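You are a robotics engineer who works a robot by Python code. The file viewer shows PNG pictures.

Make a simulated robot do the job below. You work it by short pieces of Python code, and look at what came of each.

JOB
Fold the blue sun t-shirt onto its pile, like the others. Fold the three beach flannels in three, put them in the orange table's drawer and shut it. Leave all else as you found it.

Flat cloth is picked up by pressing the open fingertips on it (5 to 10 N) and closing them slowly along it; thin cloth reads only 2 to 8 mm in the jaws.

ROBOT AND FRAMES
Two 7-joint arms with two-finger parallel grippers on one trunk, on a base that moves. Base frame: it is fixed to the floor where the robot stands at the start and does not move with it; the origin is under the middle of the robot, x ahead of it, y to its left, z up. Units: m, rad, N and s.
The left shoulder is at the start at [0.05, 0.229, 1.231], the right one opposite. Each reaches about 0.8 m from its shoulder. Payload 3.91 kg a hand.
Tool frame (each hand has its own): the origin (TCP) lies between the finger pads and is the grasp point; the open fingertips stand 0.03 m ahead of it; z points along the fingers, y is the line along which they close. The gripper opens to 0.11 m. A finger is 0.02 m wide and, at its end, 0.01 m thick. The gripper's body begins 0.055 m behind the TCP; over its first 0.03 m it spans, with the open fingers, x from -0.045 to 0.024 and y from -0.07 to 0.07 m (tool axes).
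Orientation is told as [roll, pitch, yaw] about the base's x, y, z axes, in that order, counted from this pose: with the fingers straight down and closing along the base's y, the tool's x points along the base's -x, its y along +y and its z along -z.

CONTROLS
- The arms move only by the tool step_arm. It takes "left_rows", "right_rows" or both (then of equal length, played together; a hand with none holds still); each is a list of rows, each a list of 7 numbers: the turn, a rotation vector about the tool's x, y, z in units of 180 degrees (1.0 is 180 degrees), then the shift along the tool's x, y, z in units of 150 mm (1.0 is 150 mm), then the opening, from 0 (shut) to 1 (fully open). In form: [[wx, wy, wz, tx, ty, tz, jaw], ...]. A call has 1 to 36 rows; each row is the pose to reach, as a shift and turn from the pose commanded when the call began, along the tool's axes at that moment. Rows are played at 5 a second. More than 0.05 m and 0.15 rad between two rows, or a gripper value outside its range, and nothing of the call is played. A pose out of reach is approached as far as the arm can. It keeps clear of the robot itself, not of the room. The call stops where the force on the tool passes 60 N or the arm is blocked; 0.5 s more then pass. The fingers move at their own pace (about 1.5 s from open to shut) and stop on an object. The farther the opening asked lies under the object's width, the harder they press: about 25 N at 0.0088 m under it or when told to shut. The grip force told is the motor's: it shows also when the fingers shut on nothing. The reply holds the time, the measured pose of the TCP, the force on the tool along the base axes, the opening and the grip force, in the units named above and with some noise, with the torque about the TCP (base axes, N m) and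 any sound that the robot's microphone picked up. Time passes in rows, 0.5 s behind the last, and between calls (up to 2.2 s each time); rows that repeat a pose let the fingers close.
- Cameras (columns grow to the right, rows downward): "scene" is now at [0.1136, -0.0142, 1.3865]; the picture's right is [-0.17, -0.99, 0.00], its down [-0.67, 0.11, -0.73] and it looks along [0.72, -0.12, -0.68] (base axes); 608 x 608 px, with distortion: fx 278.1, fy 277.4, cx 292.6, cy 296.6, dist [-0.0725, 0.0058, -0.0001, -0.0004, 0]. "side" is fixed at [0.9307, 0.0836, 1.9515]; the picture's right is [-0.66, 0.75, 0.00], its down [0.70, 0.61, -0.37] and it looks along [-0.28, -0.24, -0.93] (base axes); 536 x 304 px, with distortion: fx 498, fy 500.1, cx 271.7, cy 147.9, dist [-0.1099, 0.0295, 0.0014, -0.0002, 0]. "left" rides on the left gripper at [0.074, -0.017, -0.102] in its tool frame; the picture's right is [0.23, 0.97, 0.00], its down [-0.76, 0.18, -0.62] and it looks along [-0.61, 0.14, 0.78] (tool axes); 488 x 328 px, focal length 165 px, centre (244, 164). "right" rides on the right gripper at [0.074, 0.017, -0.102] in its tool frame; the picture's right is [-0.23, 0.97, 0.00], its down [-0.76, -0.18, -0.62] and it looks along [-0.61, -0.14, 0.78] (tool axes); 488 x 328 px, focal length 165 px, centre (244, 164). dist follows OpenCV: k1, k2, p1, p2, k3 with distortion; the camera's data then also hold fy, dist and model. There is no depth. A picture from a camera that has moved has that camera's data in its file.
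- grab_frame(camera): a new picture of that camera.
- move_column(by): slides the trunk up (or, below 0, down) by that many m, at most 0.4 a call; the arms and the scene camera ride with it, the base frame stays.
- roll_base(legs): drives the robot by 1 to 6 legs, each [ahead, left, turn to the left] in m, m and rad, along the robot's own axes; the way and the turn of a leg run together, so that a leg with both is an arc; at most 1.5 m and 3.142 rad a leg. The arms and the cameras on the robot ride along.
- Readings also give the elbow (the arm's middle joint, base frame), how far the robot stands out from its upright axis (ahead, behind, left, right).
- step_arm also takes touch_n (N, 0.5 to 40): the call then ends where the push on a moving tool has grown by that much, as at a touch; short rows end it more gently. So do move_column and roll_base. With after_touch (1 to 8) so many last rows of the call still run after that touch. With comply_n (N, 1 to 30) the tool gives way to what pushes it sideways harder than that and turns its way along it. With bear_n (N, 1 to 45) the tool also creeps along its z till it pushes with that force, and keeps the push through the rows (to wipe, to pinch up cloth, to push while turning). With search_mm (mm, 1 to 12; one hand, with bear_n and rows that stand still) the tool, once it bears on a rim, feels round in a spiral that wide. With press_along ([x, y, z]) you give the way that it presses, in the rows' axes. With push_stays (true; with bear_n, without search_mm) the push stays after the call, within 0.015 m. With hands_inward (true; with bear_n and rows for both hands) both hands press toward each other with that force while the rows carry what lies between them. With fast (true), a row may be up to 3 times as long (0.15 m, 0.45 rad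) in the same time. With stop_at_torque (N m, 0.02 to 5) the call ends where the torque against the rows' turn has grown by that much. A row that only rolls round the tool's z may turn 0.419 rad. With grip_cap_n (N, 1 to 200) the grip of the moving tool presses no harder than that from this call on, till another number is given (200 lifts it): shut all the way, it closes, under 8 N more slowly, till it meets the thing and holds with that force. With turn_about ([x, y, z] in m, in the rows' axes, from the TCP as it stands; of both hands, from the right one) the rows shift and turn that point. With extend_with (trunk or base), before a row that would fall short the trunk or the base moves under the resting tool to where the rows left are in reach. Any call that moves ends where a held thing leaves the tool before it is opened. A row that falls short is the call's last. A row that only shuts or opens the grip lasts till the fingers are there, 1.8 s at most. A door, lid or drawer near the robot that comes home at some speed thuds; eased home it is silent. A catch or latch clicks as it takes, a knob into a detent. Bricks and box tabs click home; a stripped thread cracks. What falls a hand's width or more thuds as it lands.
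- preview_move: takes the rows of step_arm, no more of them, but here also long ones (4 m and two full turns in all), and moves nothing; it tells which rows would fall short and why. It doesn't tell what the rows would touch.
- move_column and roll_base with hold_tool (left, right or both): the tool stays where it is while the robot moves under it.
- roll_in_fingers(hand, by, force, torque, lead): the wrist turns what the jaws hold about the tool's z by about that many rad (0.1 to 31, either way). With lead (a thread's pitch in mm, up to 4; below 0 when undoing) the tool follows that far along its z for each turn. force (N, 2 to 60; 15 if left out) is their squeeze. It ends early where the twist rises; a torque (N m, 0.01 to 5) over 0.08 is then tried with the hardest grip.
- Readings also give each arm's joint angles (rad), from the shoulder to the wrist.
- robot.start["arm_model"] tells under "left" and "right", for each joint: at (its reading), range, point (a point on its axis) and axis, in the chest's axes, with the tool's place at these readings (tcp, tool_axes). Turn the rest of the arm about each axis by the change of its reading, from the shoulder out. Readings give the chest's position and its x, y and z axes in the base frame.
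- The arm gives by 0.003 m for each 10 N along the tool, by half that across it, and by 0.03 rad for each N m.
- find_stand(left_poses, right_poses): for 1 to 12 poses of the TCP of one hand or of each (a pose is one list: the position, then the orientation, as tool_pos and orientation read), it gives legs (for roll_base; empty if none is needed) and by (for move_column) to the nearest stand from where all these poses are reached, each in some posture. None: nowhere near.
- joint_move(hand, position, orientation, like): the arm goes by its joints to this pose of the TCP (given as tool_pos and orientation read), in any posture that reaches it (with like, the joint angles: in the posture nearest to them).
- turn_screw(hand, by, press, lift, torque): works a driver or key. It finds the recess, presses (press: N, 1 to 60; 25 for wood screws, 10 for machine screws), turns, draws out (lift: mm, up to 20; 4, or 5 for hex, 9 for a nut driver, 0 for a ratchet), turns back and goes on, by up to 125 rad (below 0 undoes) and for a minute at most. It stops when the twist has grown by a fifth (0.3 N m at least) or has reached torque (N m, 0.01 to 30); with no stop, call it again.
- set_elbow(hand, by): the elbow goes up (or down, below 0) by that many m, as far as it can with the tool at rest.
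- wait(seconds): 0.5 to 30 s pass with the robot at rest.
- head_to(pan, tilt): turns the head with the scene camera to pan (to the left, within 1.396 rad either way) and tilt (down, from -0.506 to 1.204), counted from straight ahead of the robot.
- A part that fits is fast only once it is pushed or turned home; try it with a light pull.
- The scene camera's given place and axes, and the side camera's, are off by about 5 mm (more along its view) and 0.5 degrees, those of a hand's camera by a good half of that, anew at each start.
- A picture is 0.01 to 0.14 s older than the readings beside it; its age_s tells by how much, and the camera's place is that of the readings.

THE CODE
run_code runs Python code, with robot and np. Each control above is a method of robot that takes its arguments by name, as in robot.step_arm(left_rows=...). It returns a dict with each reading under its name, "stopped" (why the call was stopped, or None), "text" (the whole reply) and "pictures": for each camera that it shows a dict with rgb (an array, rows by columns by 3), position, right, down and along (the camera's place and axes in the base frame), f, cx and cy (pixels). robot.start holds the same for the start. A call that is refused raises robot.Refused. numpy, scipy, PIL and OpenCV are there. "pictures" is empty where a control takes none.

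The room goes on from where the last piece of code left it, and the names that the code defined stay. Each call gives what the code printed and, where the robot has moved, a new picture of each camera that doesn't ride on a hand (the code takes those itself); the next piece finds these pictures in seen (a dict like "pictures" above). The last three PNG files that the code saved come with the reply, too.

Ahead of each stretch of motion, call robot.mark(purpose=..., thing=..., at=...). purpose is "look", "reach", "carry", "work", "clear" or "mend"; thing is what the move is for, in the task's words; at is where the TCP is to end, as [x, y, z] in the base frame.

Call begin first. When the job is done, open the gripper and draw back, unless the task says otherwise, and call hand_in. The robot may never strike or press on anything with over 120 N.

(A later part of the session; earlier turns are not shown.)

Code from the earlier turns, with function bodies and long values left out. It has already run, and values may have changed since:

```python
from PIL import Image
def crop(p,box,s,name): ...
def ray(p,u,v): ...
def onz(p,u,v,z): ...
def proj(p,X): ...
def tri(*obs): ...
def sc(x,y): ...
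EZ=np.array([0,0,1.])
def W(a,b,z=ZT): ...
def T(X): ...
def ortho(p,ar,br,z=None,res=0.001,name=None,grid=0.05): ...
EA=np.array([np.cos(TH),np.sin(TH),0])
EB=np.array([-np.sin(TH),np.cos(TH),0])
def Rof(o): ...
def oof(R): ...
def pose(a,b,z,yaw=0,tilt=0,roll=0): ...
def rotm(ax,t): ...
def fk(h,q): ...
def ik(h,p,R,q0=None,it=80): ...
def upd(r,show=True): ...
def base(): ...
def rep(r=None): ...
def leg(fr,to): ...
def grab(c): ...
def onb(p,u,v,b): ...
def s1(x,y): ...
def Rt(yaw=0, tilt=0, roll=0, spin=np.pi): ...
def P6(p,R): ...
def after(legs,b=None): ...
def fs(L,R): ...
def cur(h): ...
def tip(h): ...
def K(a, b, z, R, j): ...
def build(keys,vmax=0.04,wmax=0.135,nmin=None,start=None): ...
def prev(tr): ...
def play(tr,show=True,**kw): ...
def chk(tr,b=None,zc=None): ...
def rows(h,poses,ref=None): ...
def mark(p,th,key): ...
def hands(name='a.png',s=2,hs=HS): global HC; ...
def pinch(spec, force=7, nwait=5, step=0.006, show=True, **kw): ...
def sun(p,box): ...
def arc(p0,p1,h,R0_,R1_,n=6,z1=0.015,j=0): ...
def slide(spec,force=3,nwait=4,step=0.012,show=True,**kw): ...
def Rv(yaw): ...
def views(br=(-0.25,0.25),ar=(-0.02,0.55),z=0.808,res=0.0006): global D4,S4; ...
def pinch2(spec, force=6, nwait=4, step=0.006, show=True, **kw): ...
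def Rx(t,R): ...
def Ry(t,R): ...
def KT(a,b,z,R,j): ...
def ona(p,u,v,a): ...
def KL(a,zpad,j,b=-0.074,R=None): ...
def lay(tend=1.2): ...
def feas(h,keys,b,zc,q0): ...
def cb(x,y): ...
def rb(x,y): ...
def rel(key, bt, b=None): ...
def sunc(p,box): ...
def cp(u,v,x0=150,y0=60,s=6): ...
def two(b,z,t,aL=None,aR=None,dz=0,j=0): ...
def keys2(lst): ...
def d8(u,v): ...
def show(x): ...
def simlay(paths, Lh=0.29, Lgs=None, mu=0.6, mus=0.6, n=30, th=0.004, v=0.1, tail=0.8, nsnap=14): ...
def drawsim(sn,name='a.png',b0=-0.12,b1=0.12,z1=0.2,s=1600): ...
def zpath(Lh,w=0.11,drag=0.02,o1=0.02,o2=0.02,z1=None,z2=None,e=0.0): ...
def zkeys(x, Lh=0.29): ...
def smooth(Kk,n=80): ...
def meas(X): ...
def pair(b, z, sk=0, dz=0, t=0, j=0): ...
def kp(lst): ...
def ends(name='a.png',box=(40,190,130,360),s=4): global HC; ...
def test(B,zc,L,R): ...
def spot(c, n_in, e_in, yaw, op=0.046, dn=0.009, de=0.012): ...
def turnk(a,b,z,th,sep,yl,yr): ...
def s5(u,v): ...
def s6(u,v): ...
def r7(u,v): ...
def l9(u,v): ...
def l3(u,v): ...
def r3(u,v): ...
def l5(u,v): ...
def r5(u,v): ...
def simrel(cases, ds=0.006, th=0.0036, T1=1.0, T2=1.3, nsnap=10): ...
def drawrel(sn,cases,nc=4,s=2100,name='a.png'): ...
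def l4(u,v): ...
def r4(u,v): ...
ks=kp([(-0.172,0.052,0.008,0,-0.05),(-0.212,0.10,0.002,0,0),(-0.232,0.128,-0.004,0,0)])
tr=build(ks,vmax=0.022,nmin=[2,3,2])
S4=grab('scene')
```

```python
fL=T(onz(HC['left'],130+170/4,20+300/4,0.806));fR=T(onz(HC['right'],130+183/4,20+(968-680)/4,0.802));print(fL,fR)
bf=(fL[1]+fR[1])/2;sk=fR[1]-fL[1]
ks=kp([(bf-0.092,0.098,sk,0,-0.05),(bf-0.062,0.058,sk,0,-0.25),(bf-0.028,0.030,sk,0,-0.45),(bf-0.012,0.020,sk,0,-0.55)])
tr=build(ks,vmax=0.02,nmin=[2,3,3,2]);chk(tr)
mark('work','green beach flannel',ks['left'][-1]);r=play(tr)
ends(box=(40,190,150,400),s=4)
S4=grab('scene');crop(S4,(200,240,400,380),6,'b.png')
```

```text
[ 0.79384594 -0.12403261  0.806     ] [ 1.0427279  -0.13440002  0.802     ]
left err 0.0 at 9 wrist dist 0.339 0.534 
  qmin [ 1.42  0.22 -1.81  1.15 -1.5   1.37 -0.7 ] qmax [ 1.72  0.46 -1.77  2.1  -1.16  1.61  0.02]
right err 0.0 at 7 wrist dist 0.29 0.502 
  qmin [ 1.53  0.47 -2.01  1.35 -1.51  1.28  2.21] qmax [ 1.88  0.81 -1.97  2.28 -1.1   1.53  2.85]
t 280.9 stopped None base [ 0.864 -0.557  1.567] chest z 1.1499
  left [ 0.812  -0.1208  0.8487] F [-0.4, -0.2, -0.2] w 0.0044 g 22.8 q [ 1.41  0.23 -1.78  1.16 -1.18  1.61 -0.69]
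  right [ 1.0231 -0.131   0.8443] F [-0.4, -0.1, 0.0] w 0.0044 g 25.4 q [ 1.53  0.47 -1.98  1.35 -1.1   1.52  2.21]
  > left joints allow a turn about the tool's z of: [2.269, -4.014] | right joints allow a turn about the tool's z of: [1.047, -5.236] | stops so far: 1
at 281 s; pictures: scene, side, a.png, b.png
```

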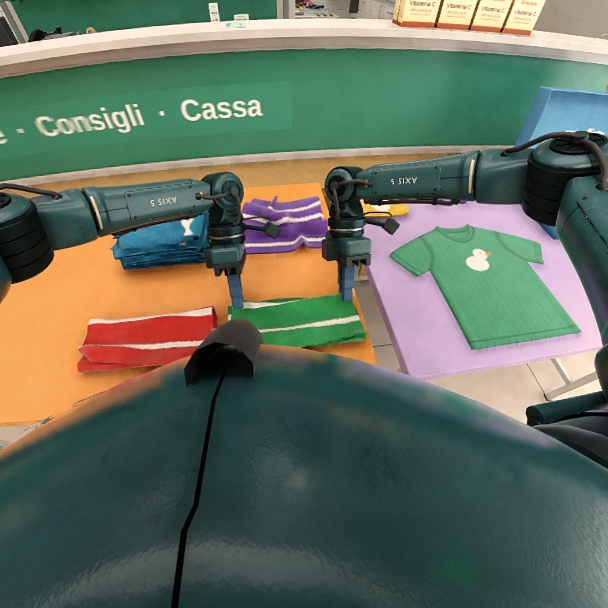

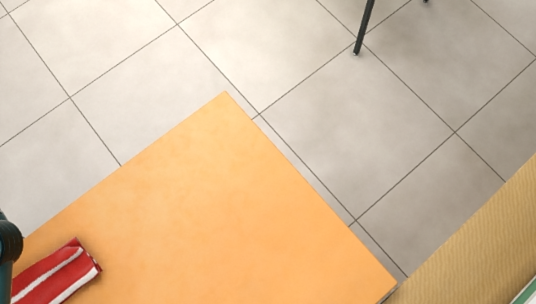

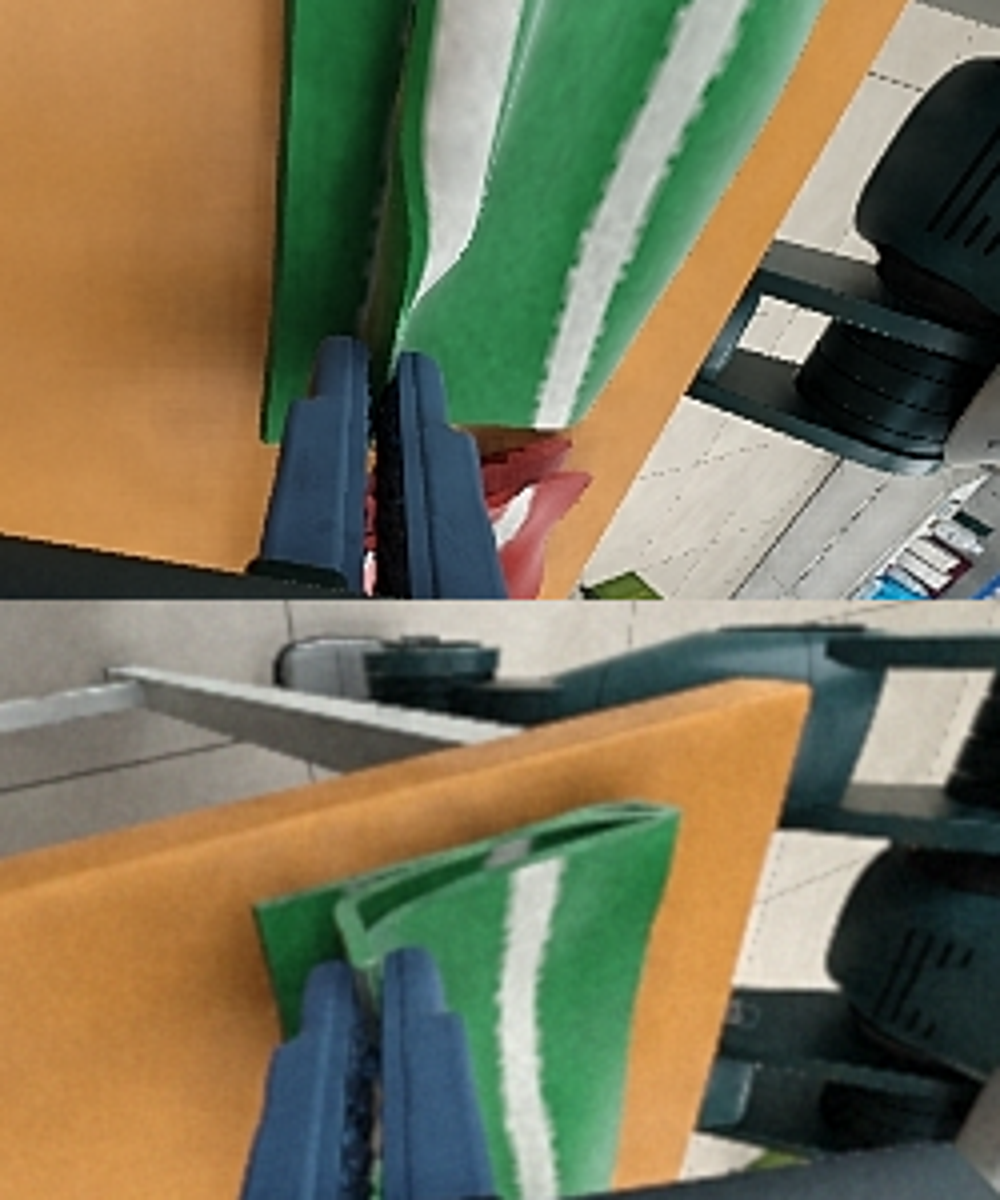

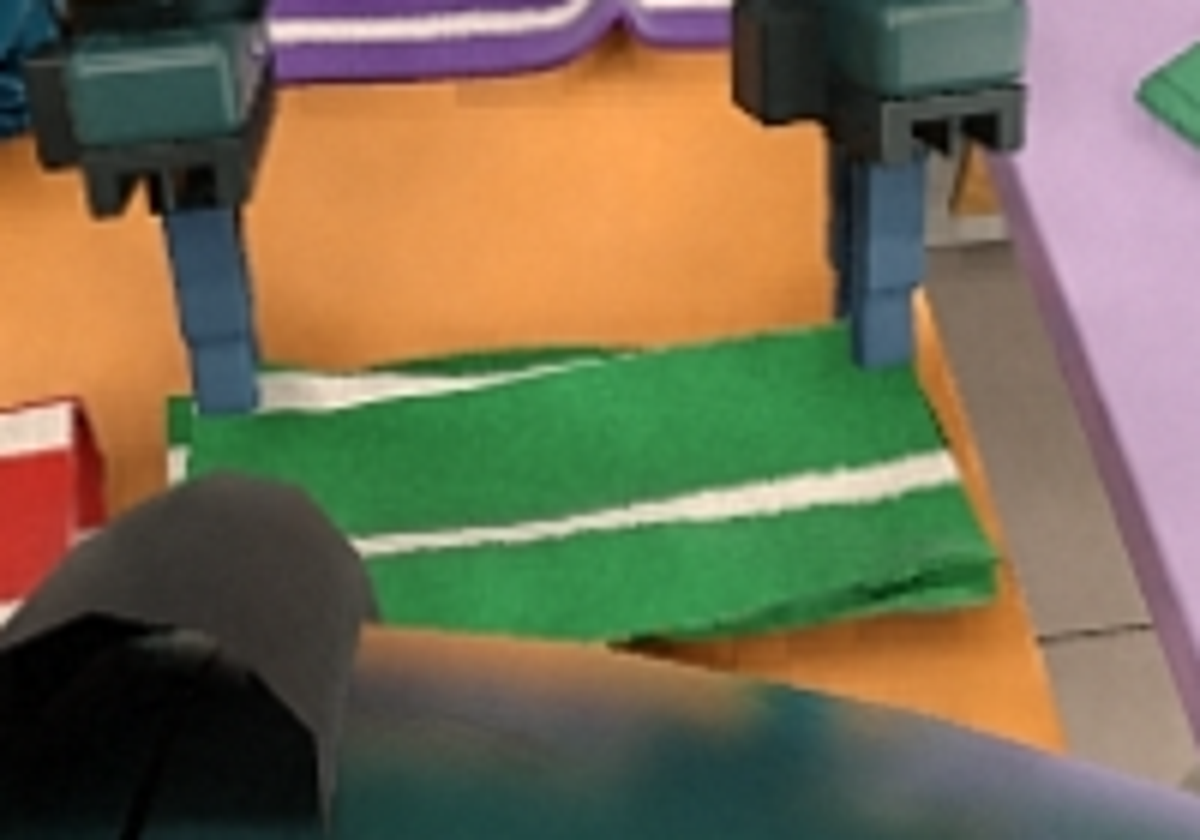

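```python
ks=kp([(bf-0.009,0.021,sk,0,-0.55,0.010),(bf+0.003,0.032,sk,0,-0.5,0.034),(bf+0.005,0.095,0,0,-0.15,0.046)])
tr=build(ks,vmax=0.025,nmin=[1,2,3]);chk(tr)
mark('clear','green beach flannel',ks['left'][-1]);r=play(tr)
ends(box=(10,190,150,400),s=4)
S4=grab('scene');crop(S4,(200,240,400,380),6,'b.png')
```

```text
left err 0.0002 at 0 wrist dist 0.452 0.537 
  qmin [ 1.41  0.21 -1.78  1.13 -1.37  1.45 -0.71] qmax [ 1.64  0.38 -1.77  1.61 -1.18  1.63 -0.4 ]
right err 0.0001 at 0 wrist dist 0.424 0.505 
  qmin [ 1.53  0.47 -1.98  1.33 -1.31  1.35  2.2 ] qmax [ 1.78  0.64 -1.97  1.74 -1.1   1.53  2.46]
t 282.6 stopped None base [ 0.864 -0.557  1.567] chest z 1.149
  left [ 0.8118 -0.1198  0.9272] F [-0.4, 0.5, -0.3] w 0.0459 g 0.0 q [ 1.66  0.38 -1.79  1.62 -1.36  1.44 -0.39]
  right [ 1.0239 -0.1198  0.9237] F [-0.2, 0.4, -0.2] w 0.0462 g 0.1 q [ 1.78  0.64 -1.96  1.75 -1.32  1.36  2.46]
  > left joints allow a turn about the tool's z of: [2.618, -3.491] | right joints allow a turn about the tool's z of: [0.524, -5.411] | stops so far: 1
at 283 s; pictures: scene, side, a.png, b.png
```

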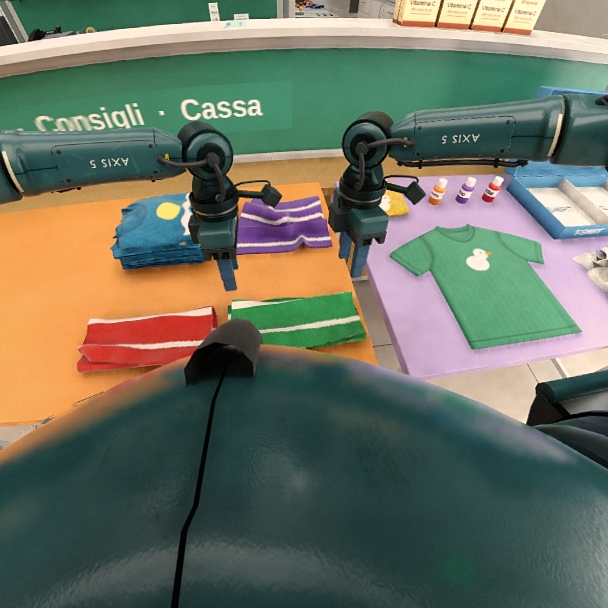

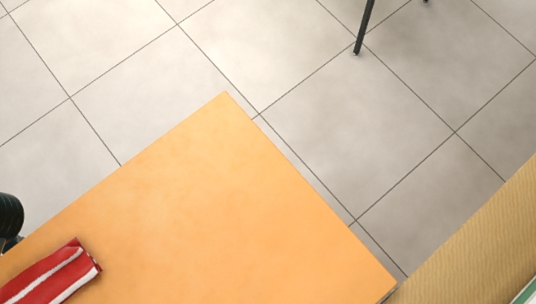

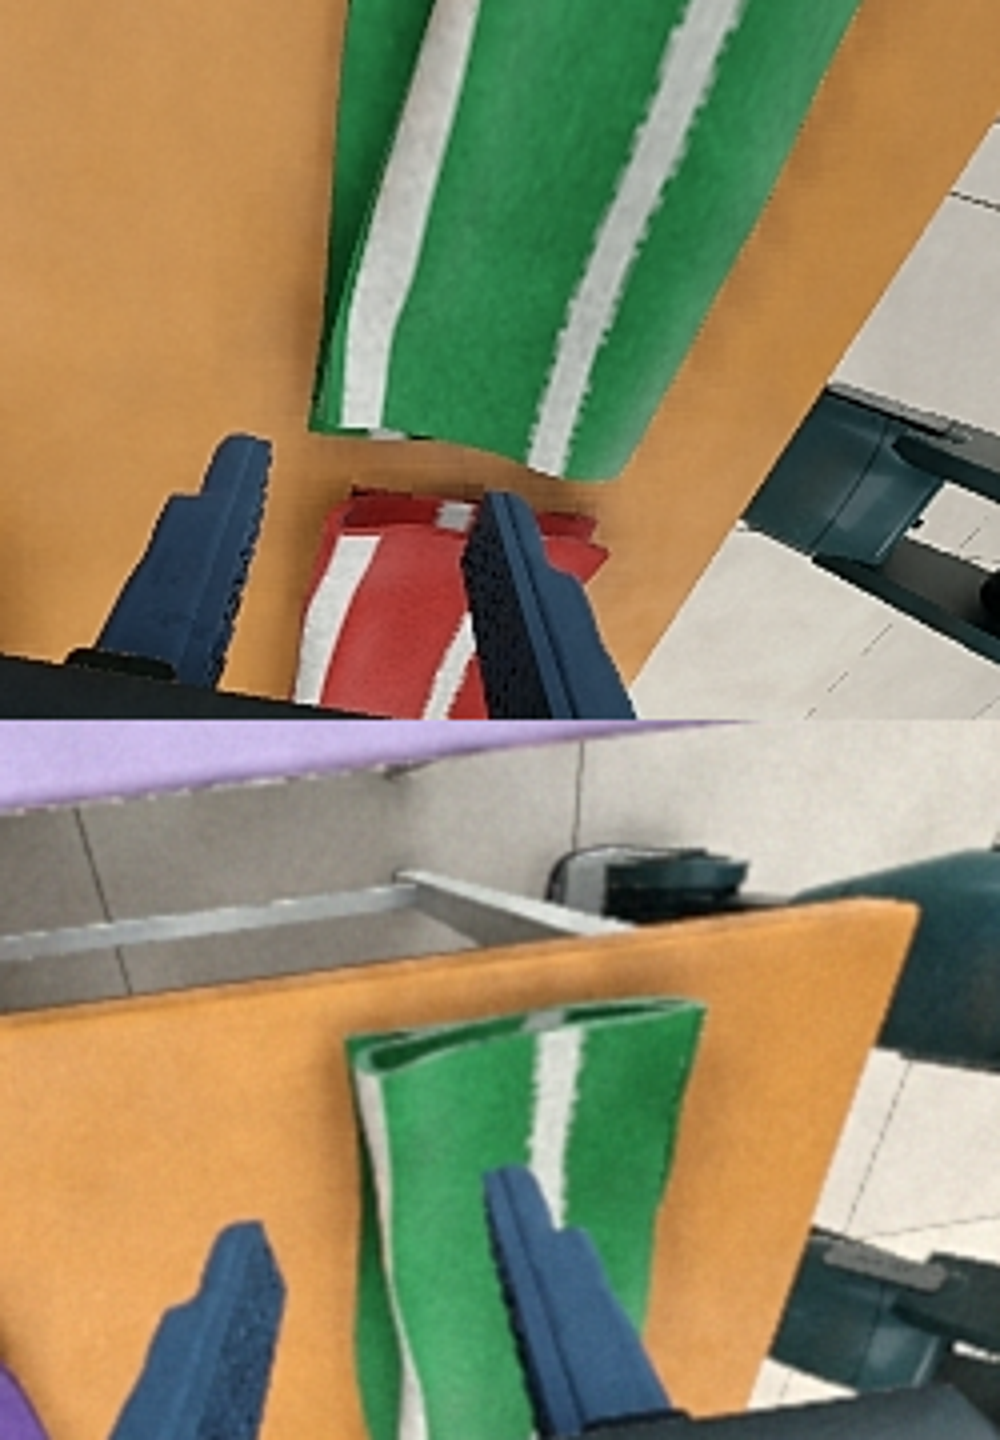

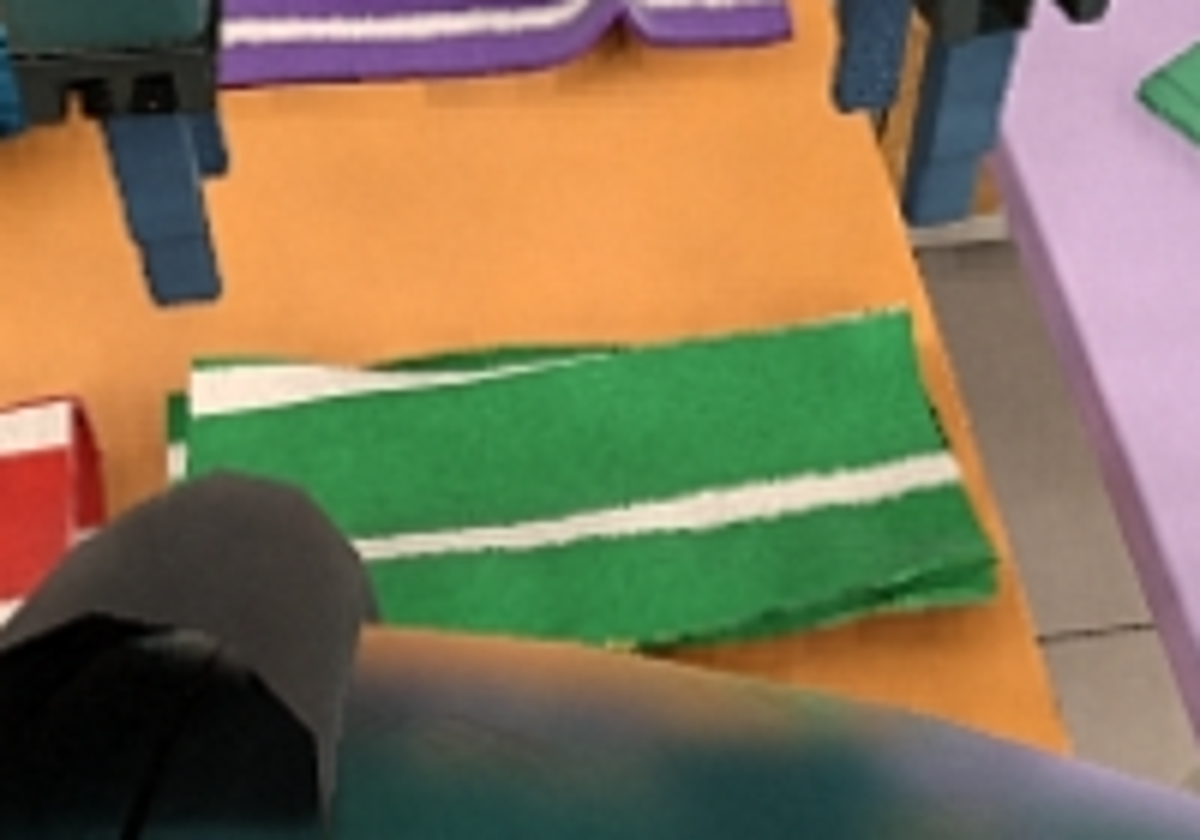

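```python
RL=Rv(-1.57);RR=Rv(-1.54);AL,AR=0.819,1.022
ks=kp([(-0.02,0.075,0,0,0.15,0.02),(0.043,0.034,0,0,0.28,0.0),(0.047,0.014,0,0,0.28,0.0)])
tr=build(ks,vmax=0.035,nmin=[3,3,2]);chk(tr);pv=prev(tr)
if 'every row' in pv['text']:
    mark('reach','purple beach flannel',ks['left'][-1]);r=play(tr)
    hands('a.png',2)
    a=ortho(HC['left'],(0.76,0.92),(-0.02,0.18),z=0.806,res=0.0003,grid=0.02)
    b=ortho(HC['right'],(0.92,1.08),(-0.02,0.18),z=0.803,res=0.0003,grid=0.02)
    Image.fromarray(np.vstack([b,a])).save('b.png')
```

```text
left err 0.0001 at 7 wrist dist 0.469 0.539 
  qmin [ 1.51  0.18 -1.9   1.12 -1.73  1.09 -0.53] qmax [ 1.66  0.34 -1.8   1.52 -1.43  1.39 -0.43]
right err 0.0001 at 7 wrist dist 0.442 0.514 
  qmin [ 1.58  0.43 -2.01  1.27 -1.67  0.97  2.46] qmax [ 1.76  0.61 -1.96  1.66 -1.39  1.31  2.53]
8 rows: every row is in reach
t 284.6 stopped None base [ 0.864 -0.557  1.567] chest z 1.1499
  left [0.8194 0.0389 0.8444] F [-0.4, 0.3, 0.1] w 0.0 g 18.6 q [ 1.5   0.18 -1.89  1.12 -1.74  1.1  -0.53]
  right [1.0219 0.039  0.8412] F [-0.1, 0.2, -0.2] w 0.0 g 19.7 q [ 1.58  0.43 -2.02  1.28 -1.67  0.97  2.47]
  > left joints allow a turn about the tool's z of: [2.443, -3.491] | right joints allow a turn about the tool's z of: [0.524, -5.411] | stops so far: 1
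at 285 s; pictures: scene, side, a.png, b.png
```

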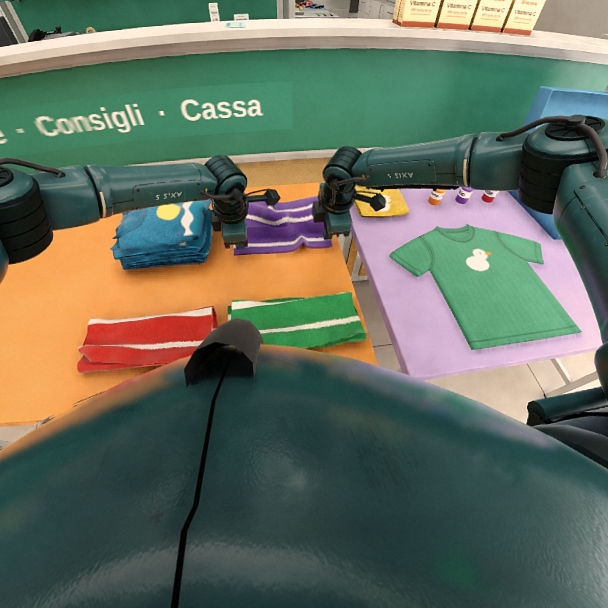

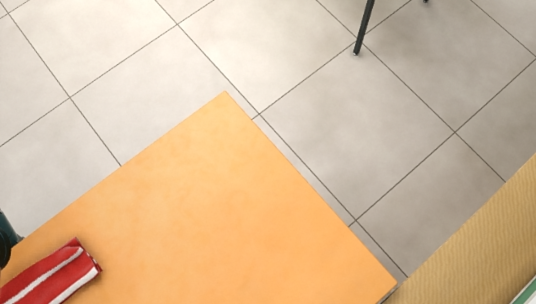

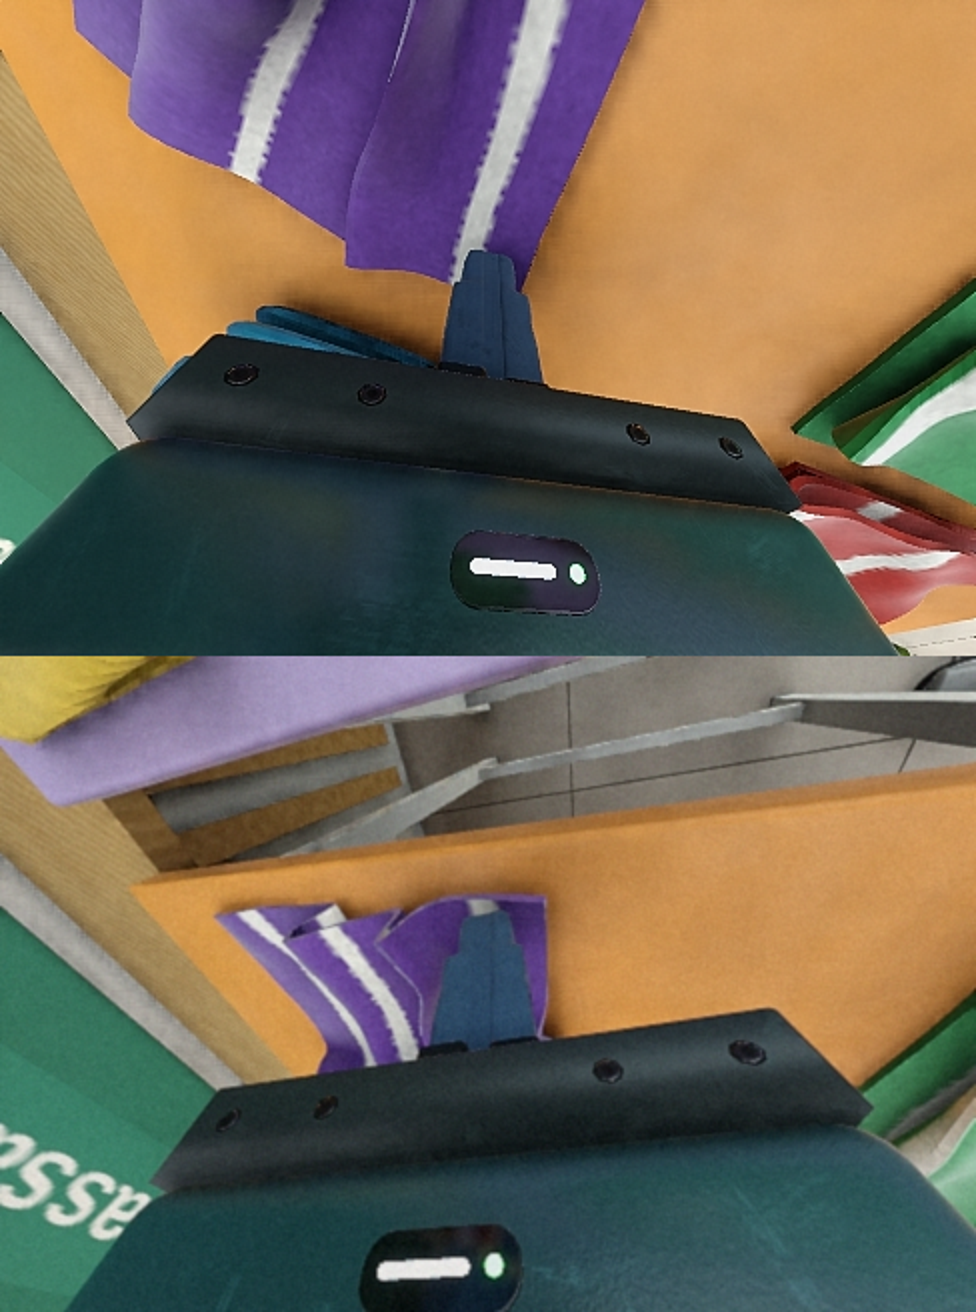

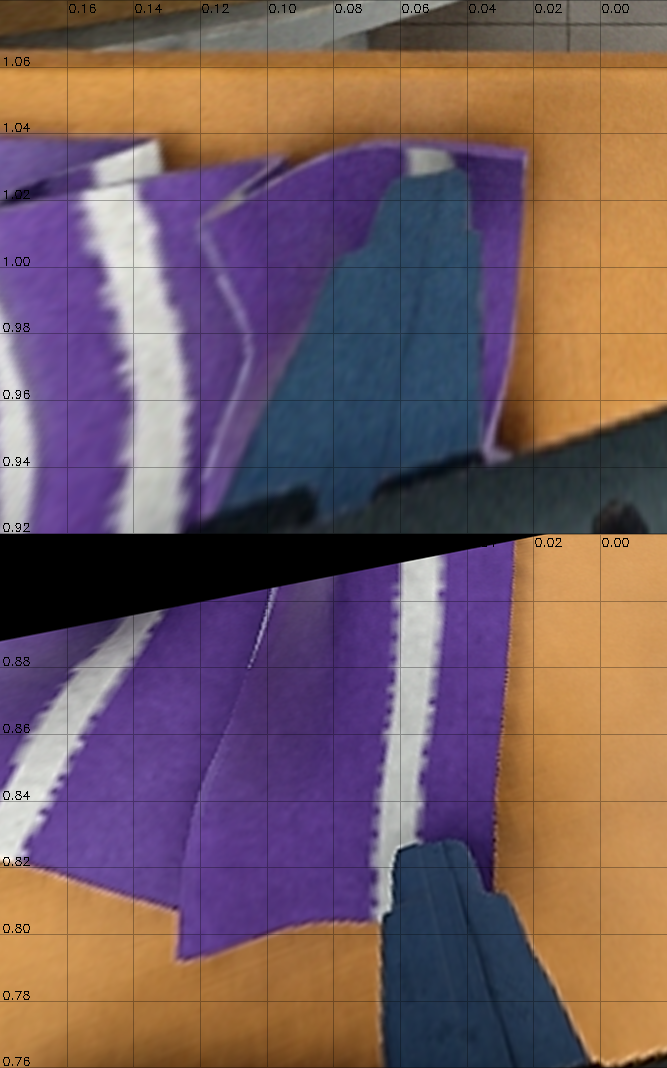

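```python
mark('work','purple beach flannel',K(0.808,-0.068,0,RL,0))
tr={}
for h,pre,d in (('left',(0.001,0.006),(-0.013,-0.122)),('right',(-0.002,-0.002),(0.006,-0.112))):
    p,R=cur(h);p1=p+pre[0]*EA+pre[1]*EB-0.008*EZ;dd=d[0]*EA+d[1]*EB;n=8
    tr[h]=[(p1+0.003*EZ,R,0)]+[(p1,R,0)]*2+[(p1+dd*(lambda s:s*s*(3-2*s)*0.5+0.5*s)(i/n),R,0) for i in range(1,n+1)]
r=play(tr,bear_n=4.5)
print(tip('left'),tip('right'))
hands('a.png',2)
S4=grab('scene');crop(S4,(200,180,400,330),6,'b.png')
```

```text
t 287.3 stopped None base [ 0.864 -0.557  1.567] chest z 1.1499
  left [ 0.8089 -0.071   0.8356] F [1.1, 5.4, 17.2] w 0.0 g 18.9 q [ 1.54  0.36 -1.96  1.68 -1.96  1.12 -0.1 ]
  right [ 1.0237 -0.0674  0.83  ] F [0.5, 5.6, 16.8] w 0.0 g 19.2 q [ 1.61  0.62 -2.08  1.78 -1.97  0.99  2.87]
  > left joints allow a turn about the tool's z of: [2.967, -3.84] | right joints allow a turn about the tool's z of: [0.175, -5.934] | stops so far: 1
[ 0.80904795 -0.06218908  0.80691367] [ 1.02351653 -0.05855081  0.80133128]
at 288 s; pictures: scene, side, a.png, b.png
```

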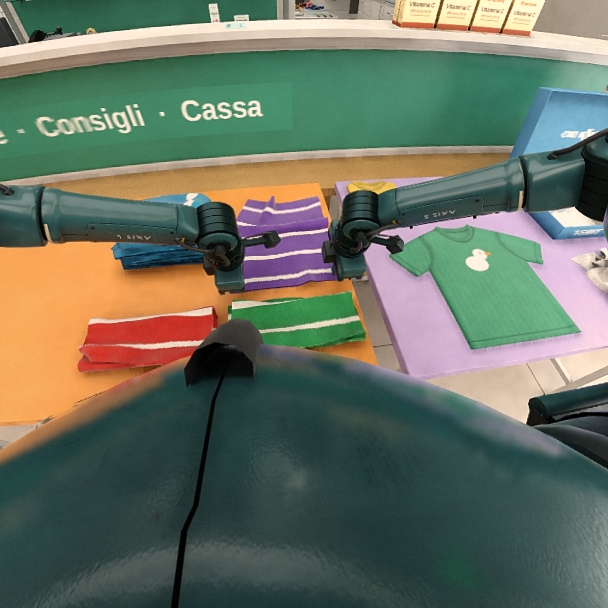

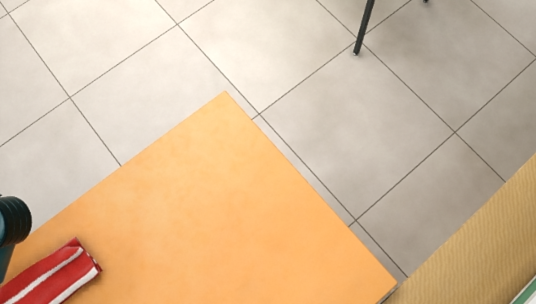

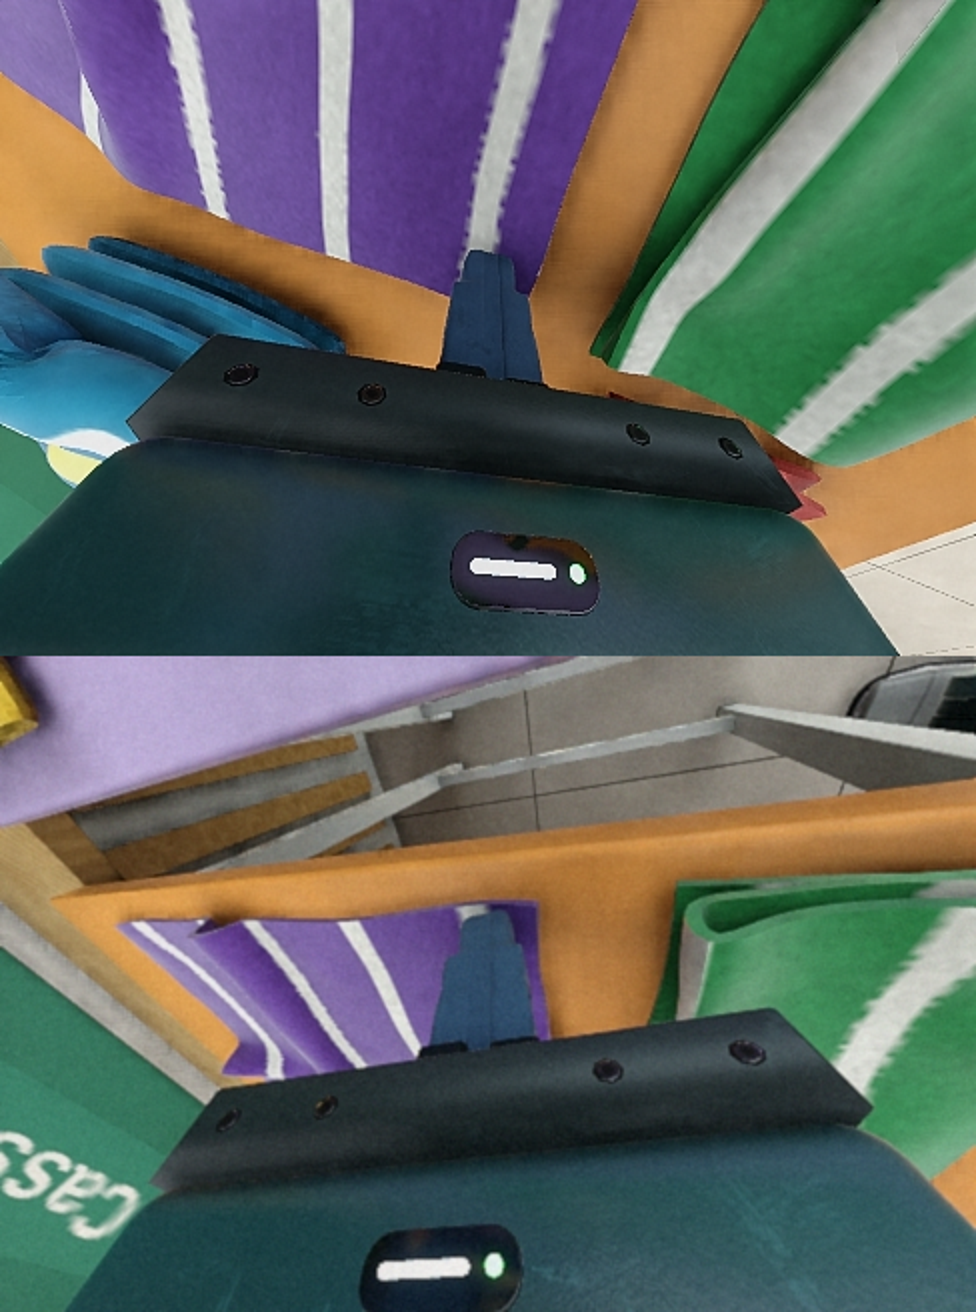

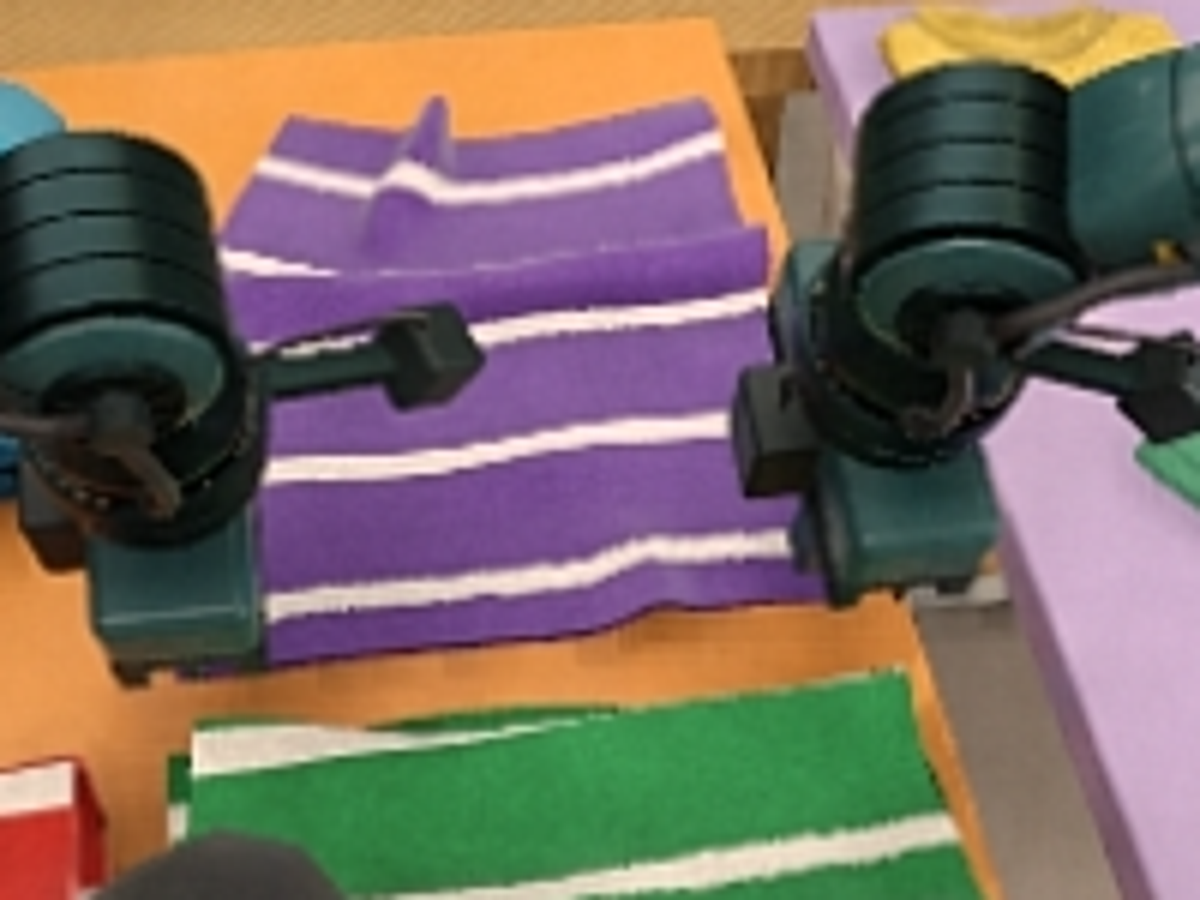

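```python
a=ortho(HC['left'],(0.76,0.90),(-0.12,0.16),z=0.806,res=0.0003,grid=0.02)
b=ortho(HC['right'],(0.94,1.08),(-0.12,0.16),z=0.801,res=0.0003,grid=0.02)
Image.fromarray(np.vstack([b,a])).save('a.png')
ortho(S4,(0.76,1.08),(-0.12,0.28),z=0.806,res=0.0004,name='b.png',grid=0.02)
```

```text
at 288 s; pictures: a.png, b.png
```

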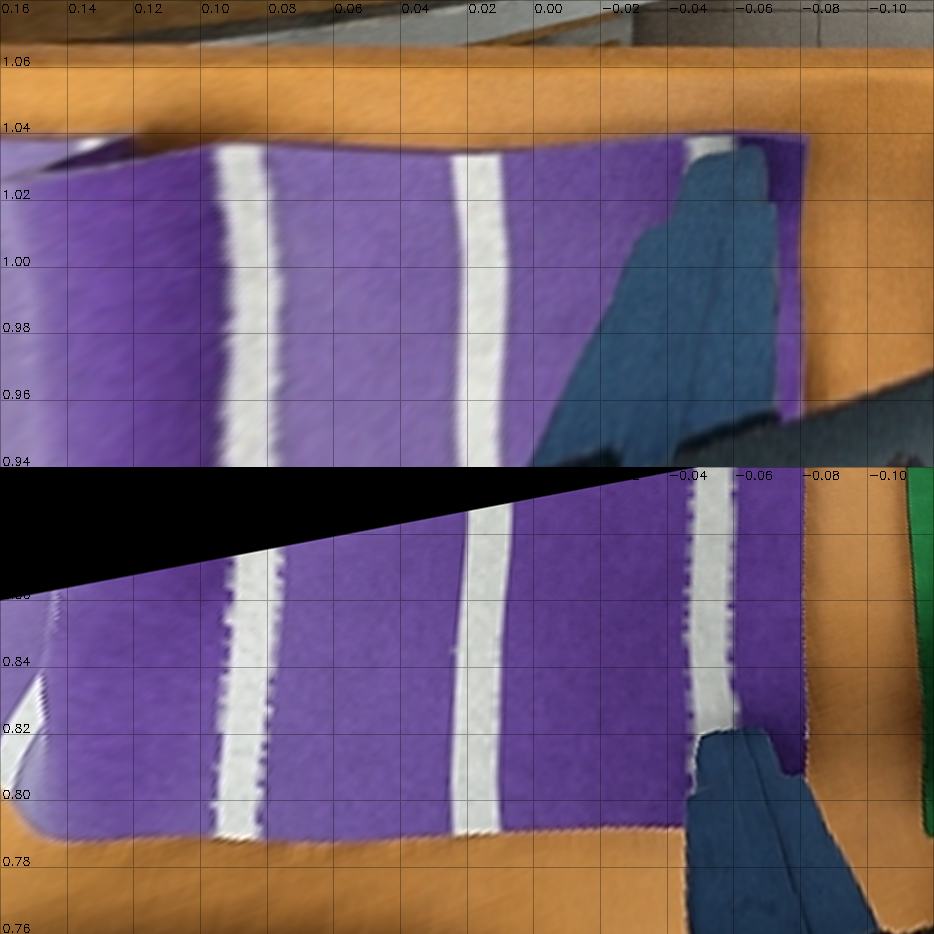

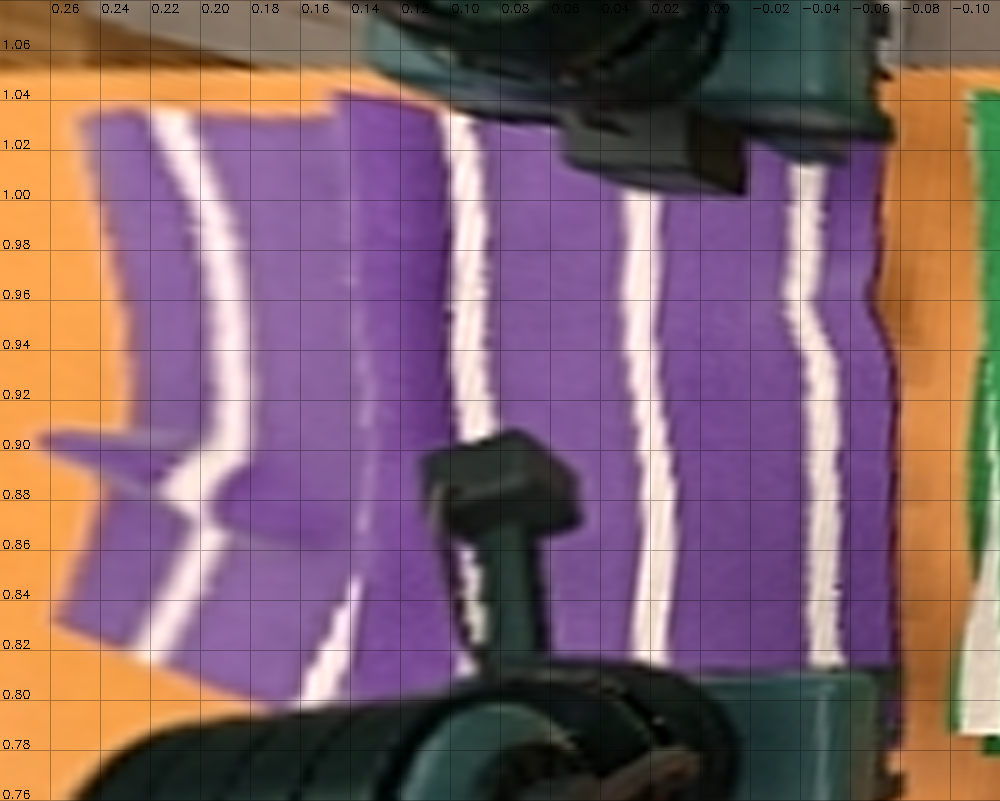

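```python
RL=Rv(-1.57);RR=Rv(-1.57);AL,AR=0.811,1.019
ks=kp([(-0.052,0.022,0,0,0.24,0.004),(0.01,0.035,0,0,0.08,0.04),(0.034,0.012,0,0,0,0.045)])
tr=build(ks,vmax=0.025,nmin=[1,3,3]);chk(tr);pv=prev(tr)
print('pile',[T(onz(HC['left'],u/2,v/2,z)).round(3) for u,v,z in [(340,345,0.81),(250,290,0.815),(110,238,0.82)]])
if 'every row' in pv['text']:
    mark('reach','purple beach flannel',ks['left'][-1]);r=play(tr)
    r=pinch2({'left':([0,0,-0.008],0.045,[0,0]),'right':([0,0,-0.009],0.045,[0,0])},force=8,nwait=3)
    hands('a.png',2)
```

```text
left err 0.0001 at 3 wrist dist 0.452 0.579 
  qmin [ 1.46  0.07 -1.92  0.78 -1.84  1.16 -0.85] qmax [ 1.57  0.35 -1.81  1.61 -1.47  1.31 -0.21]
right err 0.0 at 2 wrist dist 0.426 0.559 
  qmin [ 1.52  0.31 -2.05  0.96 -1.82  1.04  2.2 ] qmax [ 1.65  0.6  -1.93  1.73 -1.39  1.23  2.8 ]
7 rows: every row is in reach
pile [array([0.733, 0.015, 0.81 ]), array([0.754, 0.069, 0.815]), array([0.756, 0.157, 0.82 ])]
t 289.4 stopped None base [ 0.864 -0.557  1.567] chest z 1.15
  left [0.8097 0.0302 0.835 ] F [-0.3, -0.4, 3.1] w 0.0449 g 0.0 q [ 1.43  0.07 -1.8   0.78 -1.48  1.32 -0.86]
  right [1.0206 0.0296 0.8297] F [0.3, 0.2, 0.6] w 0.0445 g 0.0 q [ 1.49  0.31 -1.91  0.96 -1.41  1.24  2.19]
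  > left joints allow a turn about the tool's z of: [2.094, -3.84] | right joints allow a turn about the tool's z of: [0.873, -5.061] | stops so far: 1
t 298.1 stopped None base [ 0.864 -0.557  1.567] chest z 1.1499
  left [0.8109 0.0316 0.8345] F [1.1, 1.1, 7.9] w 0.0068 g 5.2 q [ 1.43  0.06 -1.8   0.76 -1.49  1.32 -0.87]
  right [1.0195 0.0309 0.8282] F [-0.2, -0.1, 7.8] w 0.0071 g 3.7 q [ 1.48  0.3  -1.91  0.94 -1.42  1.24  2.19]
  > left joints allow a turn about the tool's z of: [2.094, -3.84] | right joints allow a turn about the tool's z of: [0.873, -5.061] | stops so far: 1
left tip [0.8108 0.0311 0.8045]
right tip [1.0197 0.0305 0.7982]
at 298 s; pictures: scene, side, a.png
```

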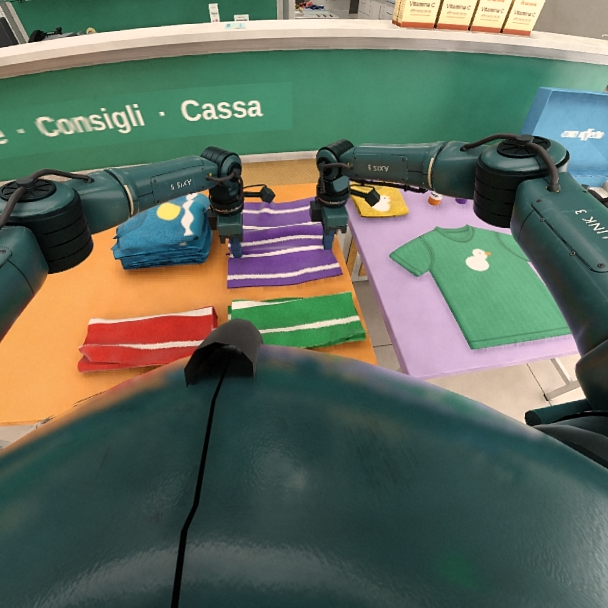

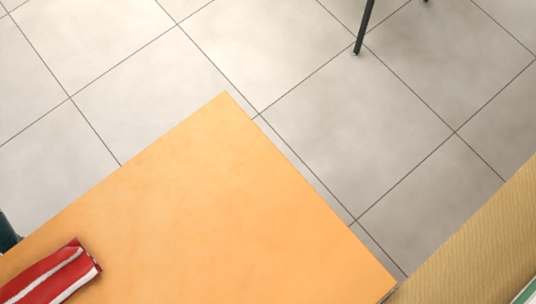

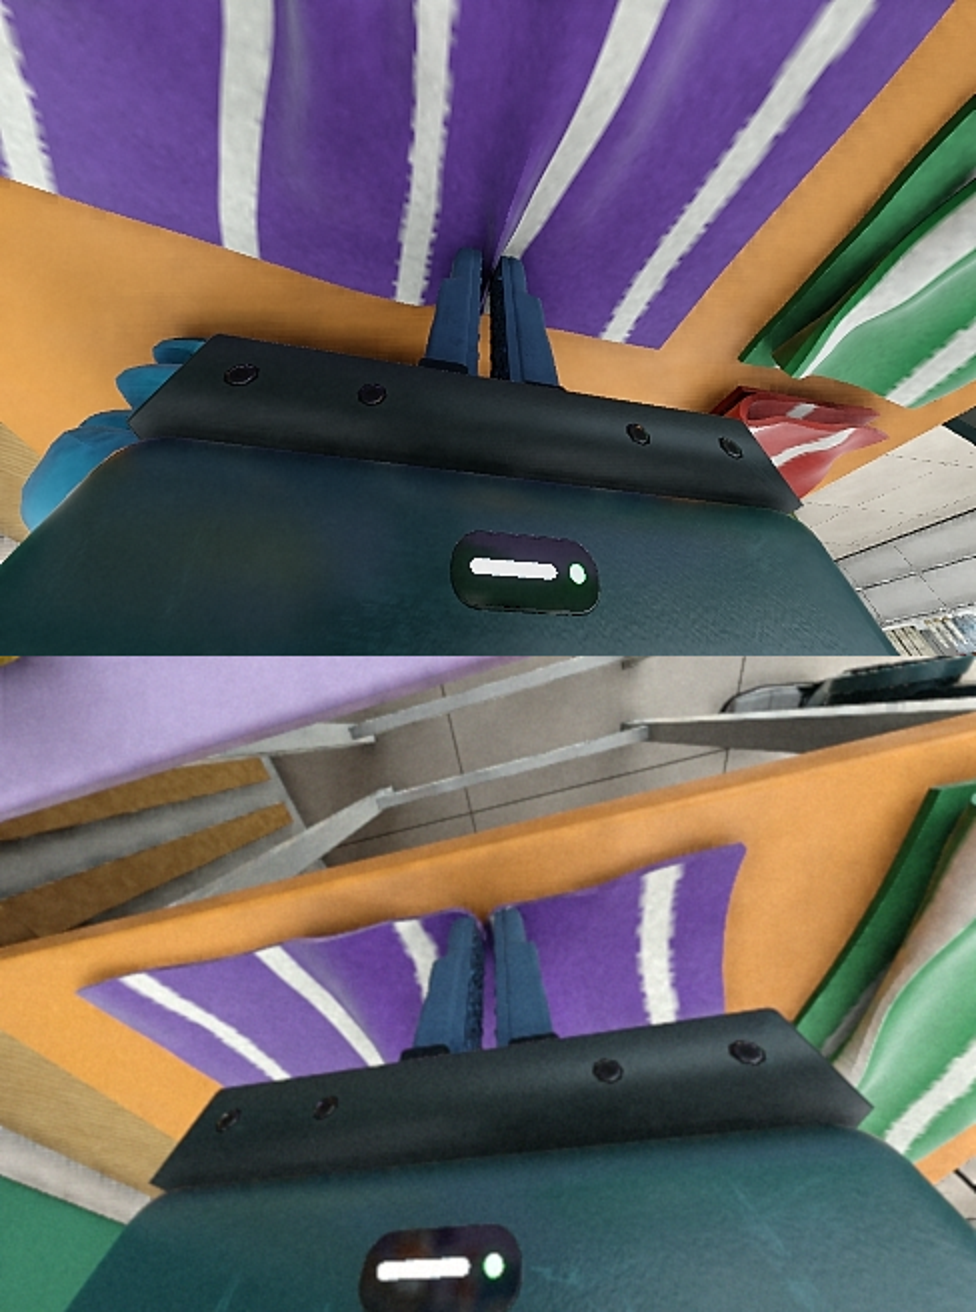

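```python
AL,AR=0.815,1.023
ks=kp([(0.03,0.06,0,0,0),(0.028,0.17,0,0,0.08),(0.022,0.255,0,0,0.15)])
tr=build(ks,vmax=0.03,nmin=[3,4,4]);chk(tr);pv=prev(tr)
if 'every row' in pv['text']:
    mark('work','purple beach flannel',ks['left'][-1]);r=play(tr)
```

```text
left err 0.0 at 4 wrist dist 0.541 0.578 
  qmin [ 1.46  0.07 -1.79  0.8  -1.48  1.34 -0.84] qmax [ 1.87  0.2  -1.67  1.1  -1.41  1.58 -0.68]
right err 0.0 at 4 wrist dist 0.516 0.557 
  qmin [ 1.52  0.32 -1.91  0.98 -1.41  1.26  2.21] qmax [ 1.94  0.47 -1.79  1.26 -1.35  1.52  2.33]
11 rows: every row is in reach
t 299.1 stopped stopped in row 3 (right hand): the held thing left the tool; the commanded pose is now the measured one base [ 0.864 -0.557  1.567] chest z 1.1498
  left [0.8135 0.0294 0.8785] F [-0.2, 0.2, -0.3] w 0.0065 g 3.5 q [ 1.51  0.11 -1.78  0.88 -1.48  1.38 -0.8 ]
  right [1.0246 0.0301 0.8739] F [-0.3, 0.3, -0.4] w 0.0 g 14.8 q [ 1.57  0.36 -1.89  1.04 -1.4   1.3   2.22]
  > left joints allow a turn about the tool's z of: [2.094, -3.84] | right joints allow a turn about the tool's z of: [0.698, -5.236] | stops so far: 1 | stopped in row 3 (right hand): the held thing left the tool; the commanded pose is now the measured one
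at 299 s; pictures: scene, side
```

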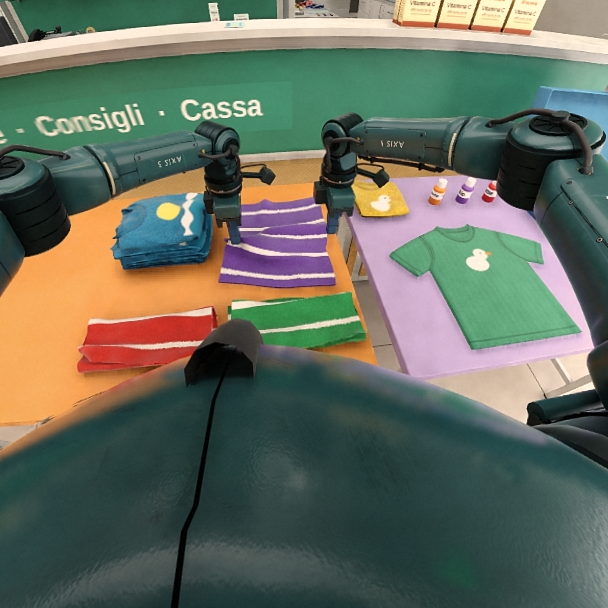

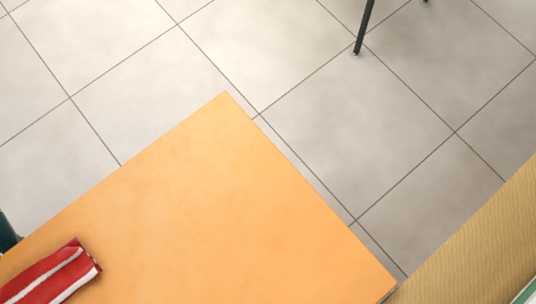

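```python
S4=grab('scene');hands('a.png',2)
crop(S4,(190,110,380,290),6,'b.png')
```

```text
at 299 s; pictures: a.png, b.png
```

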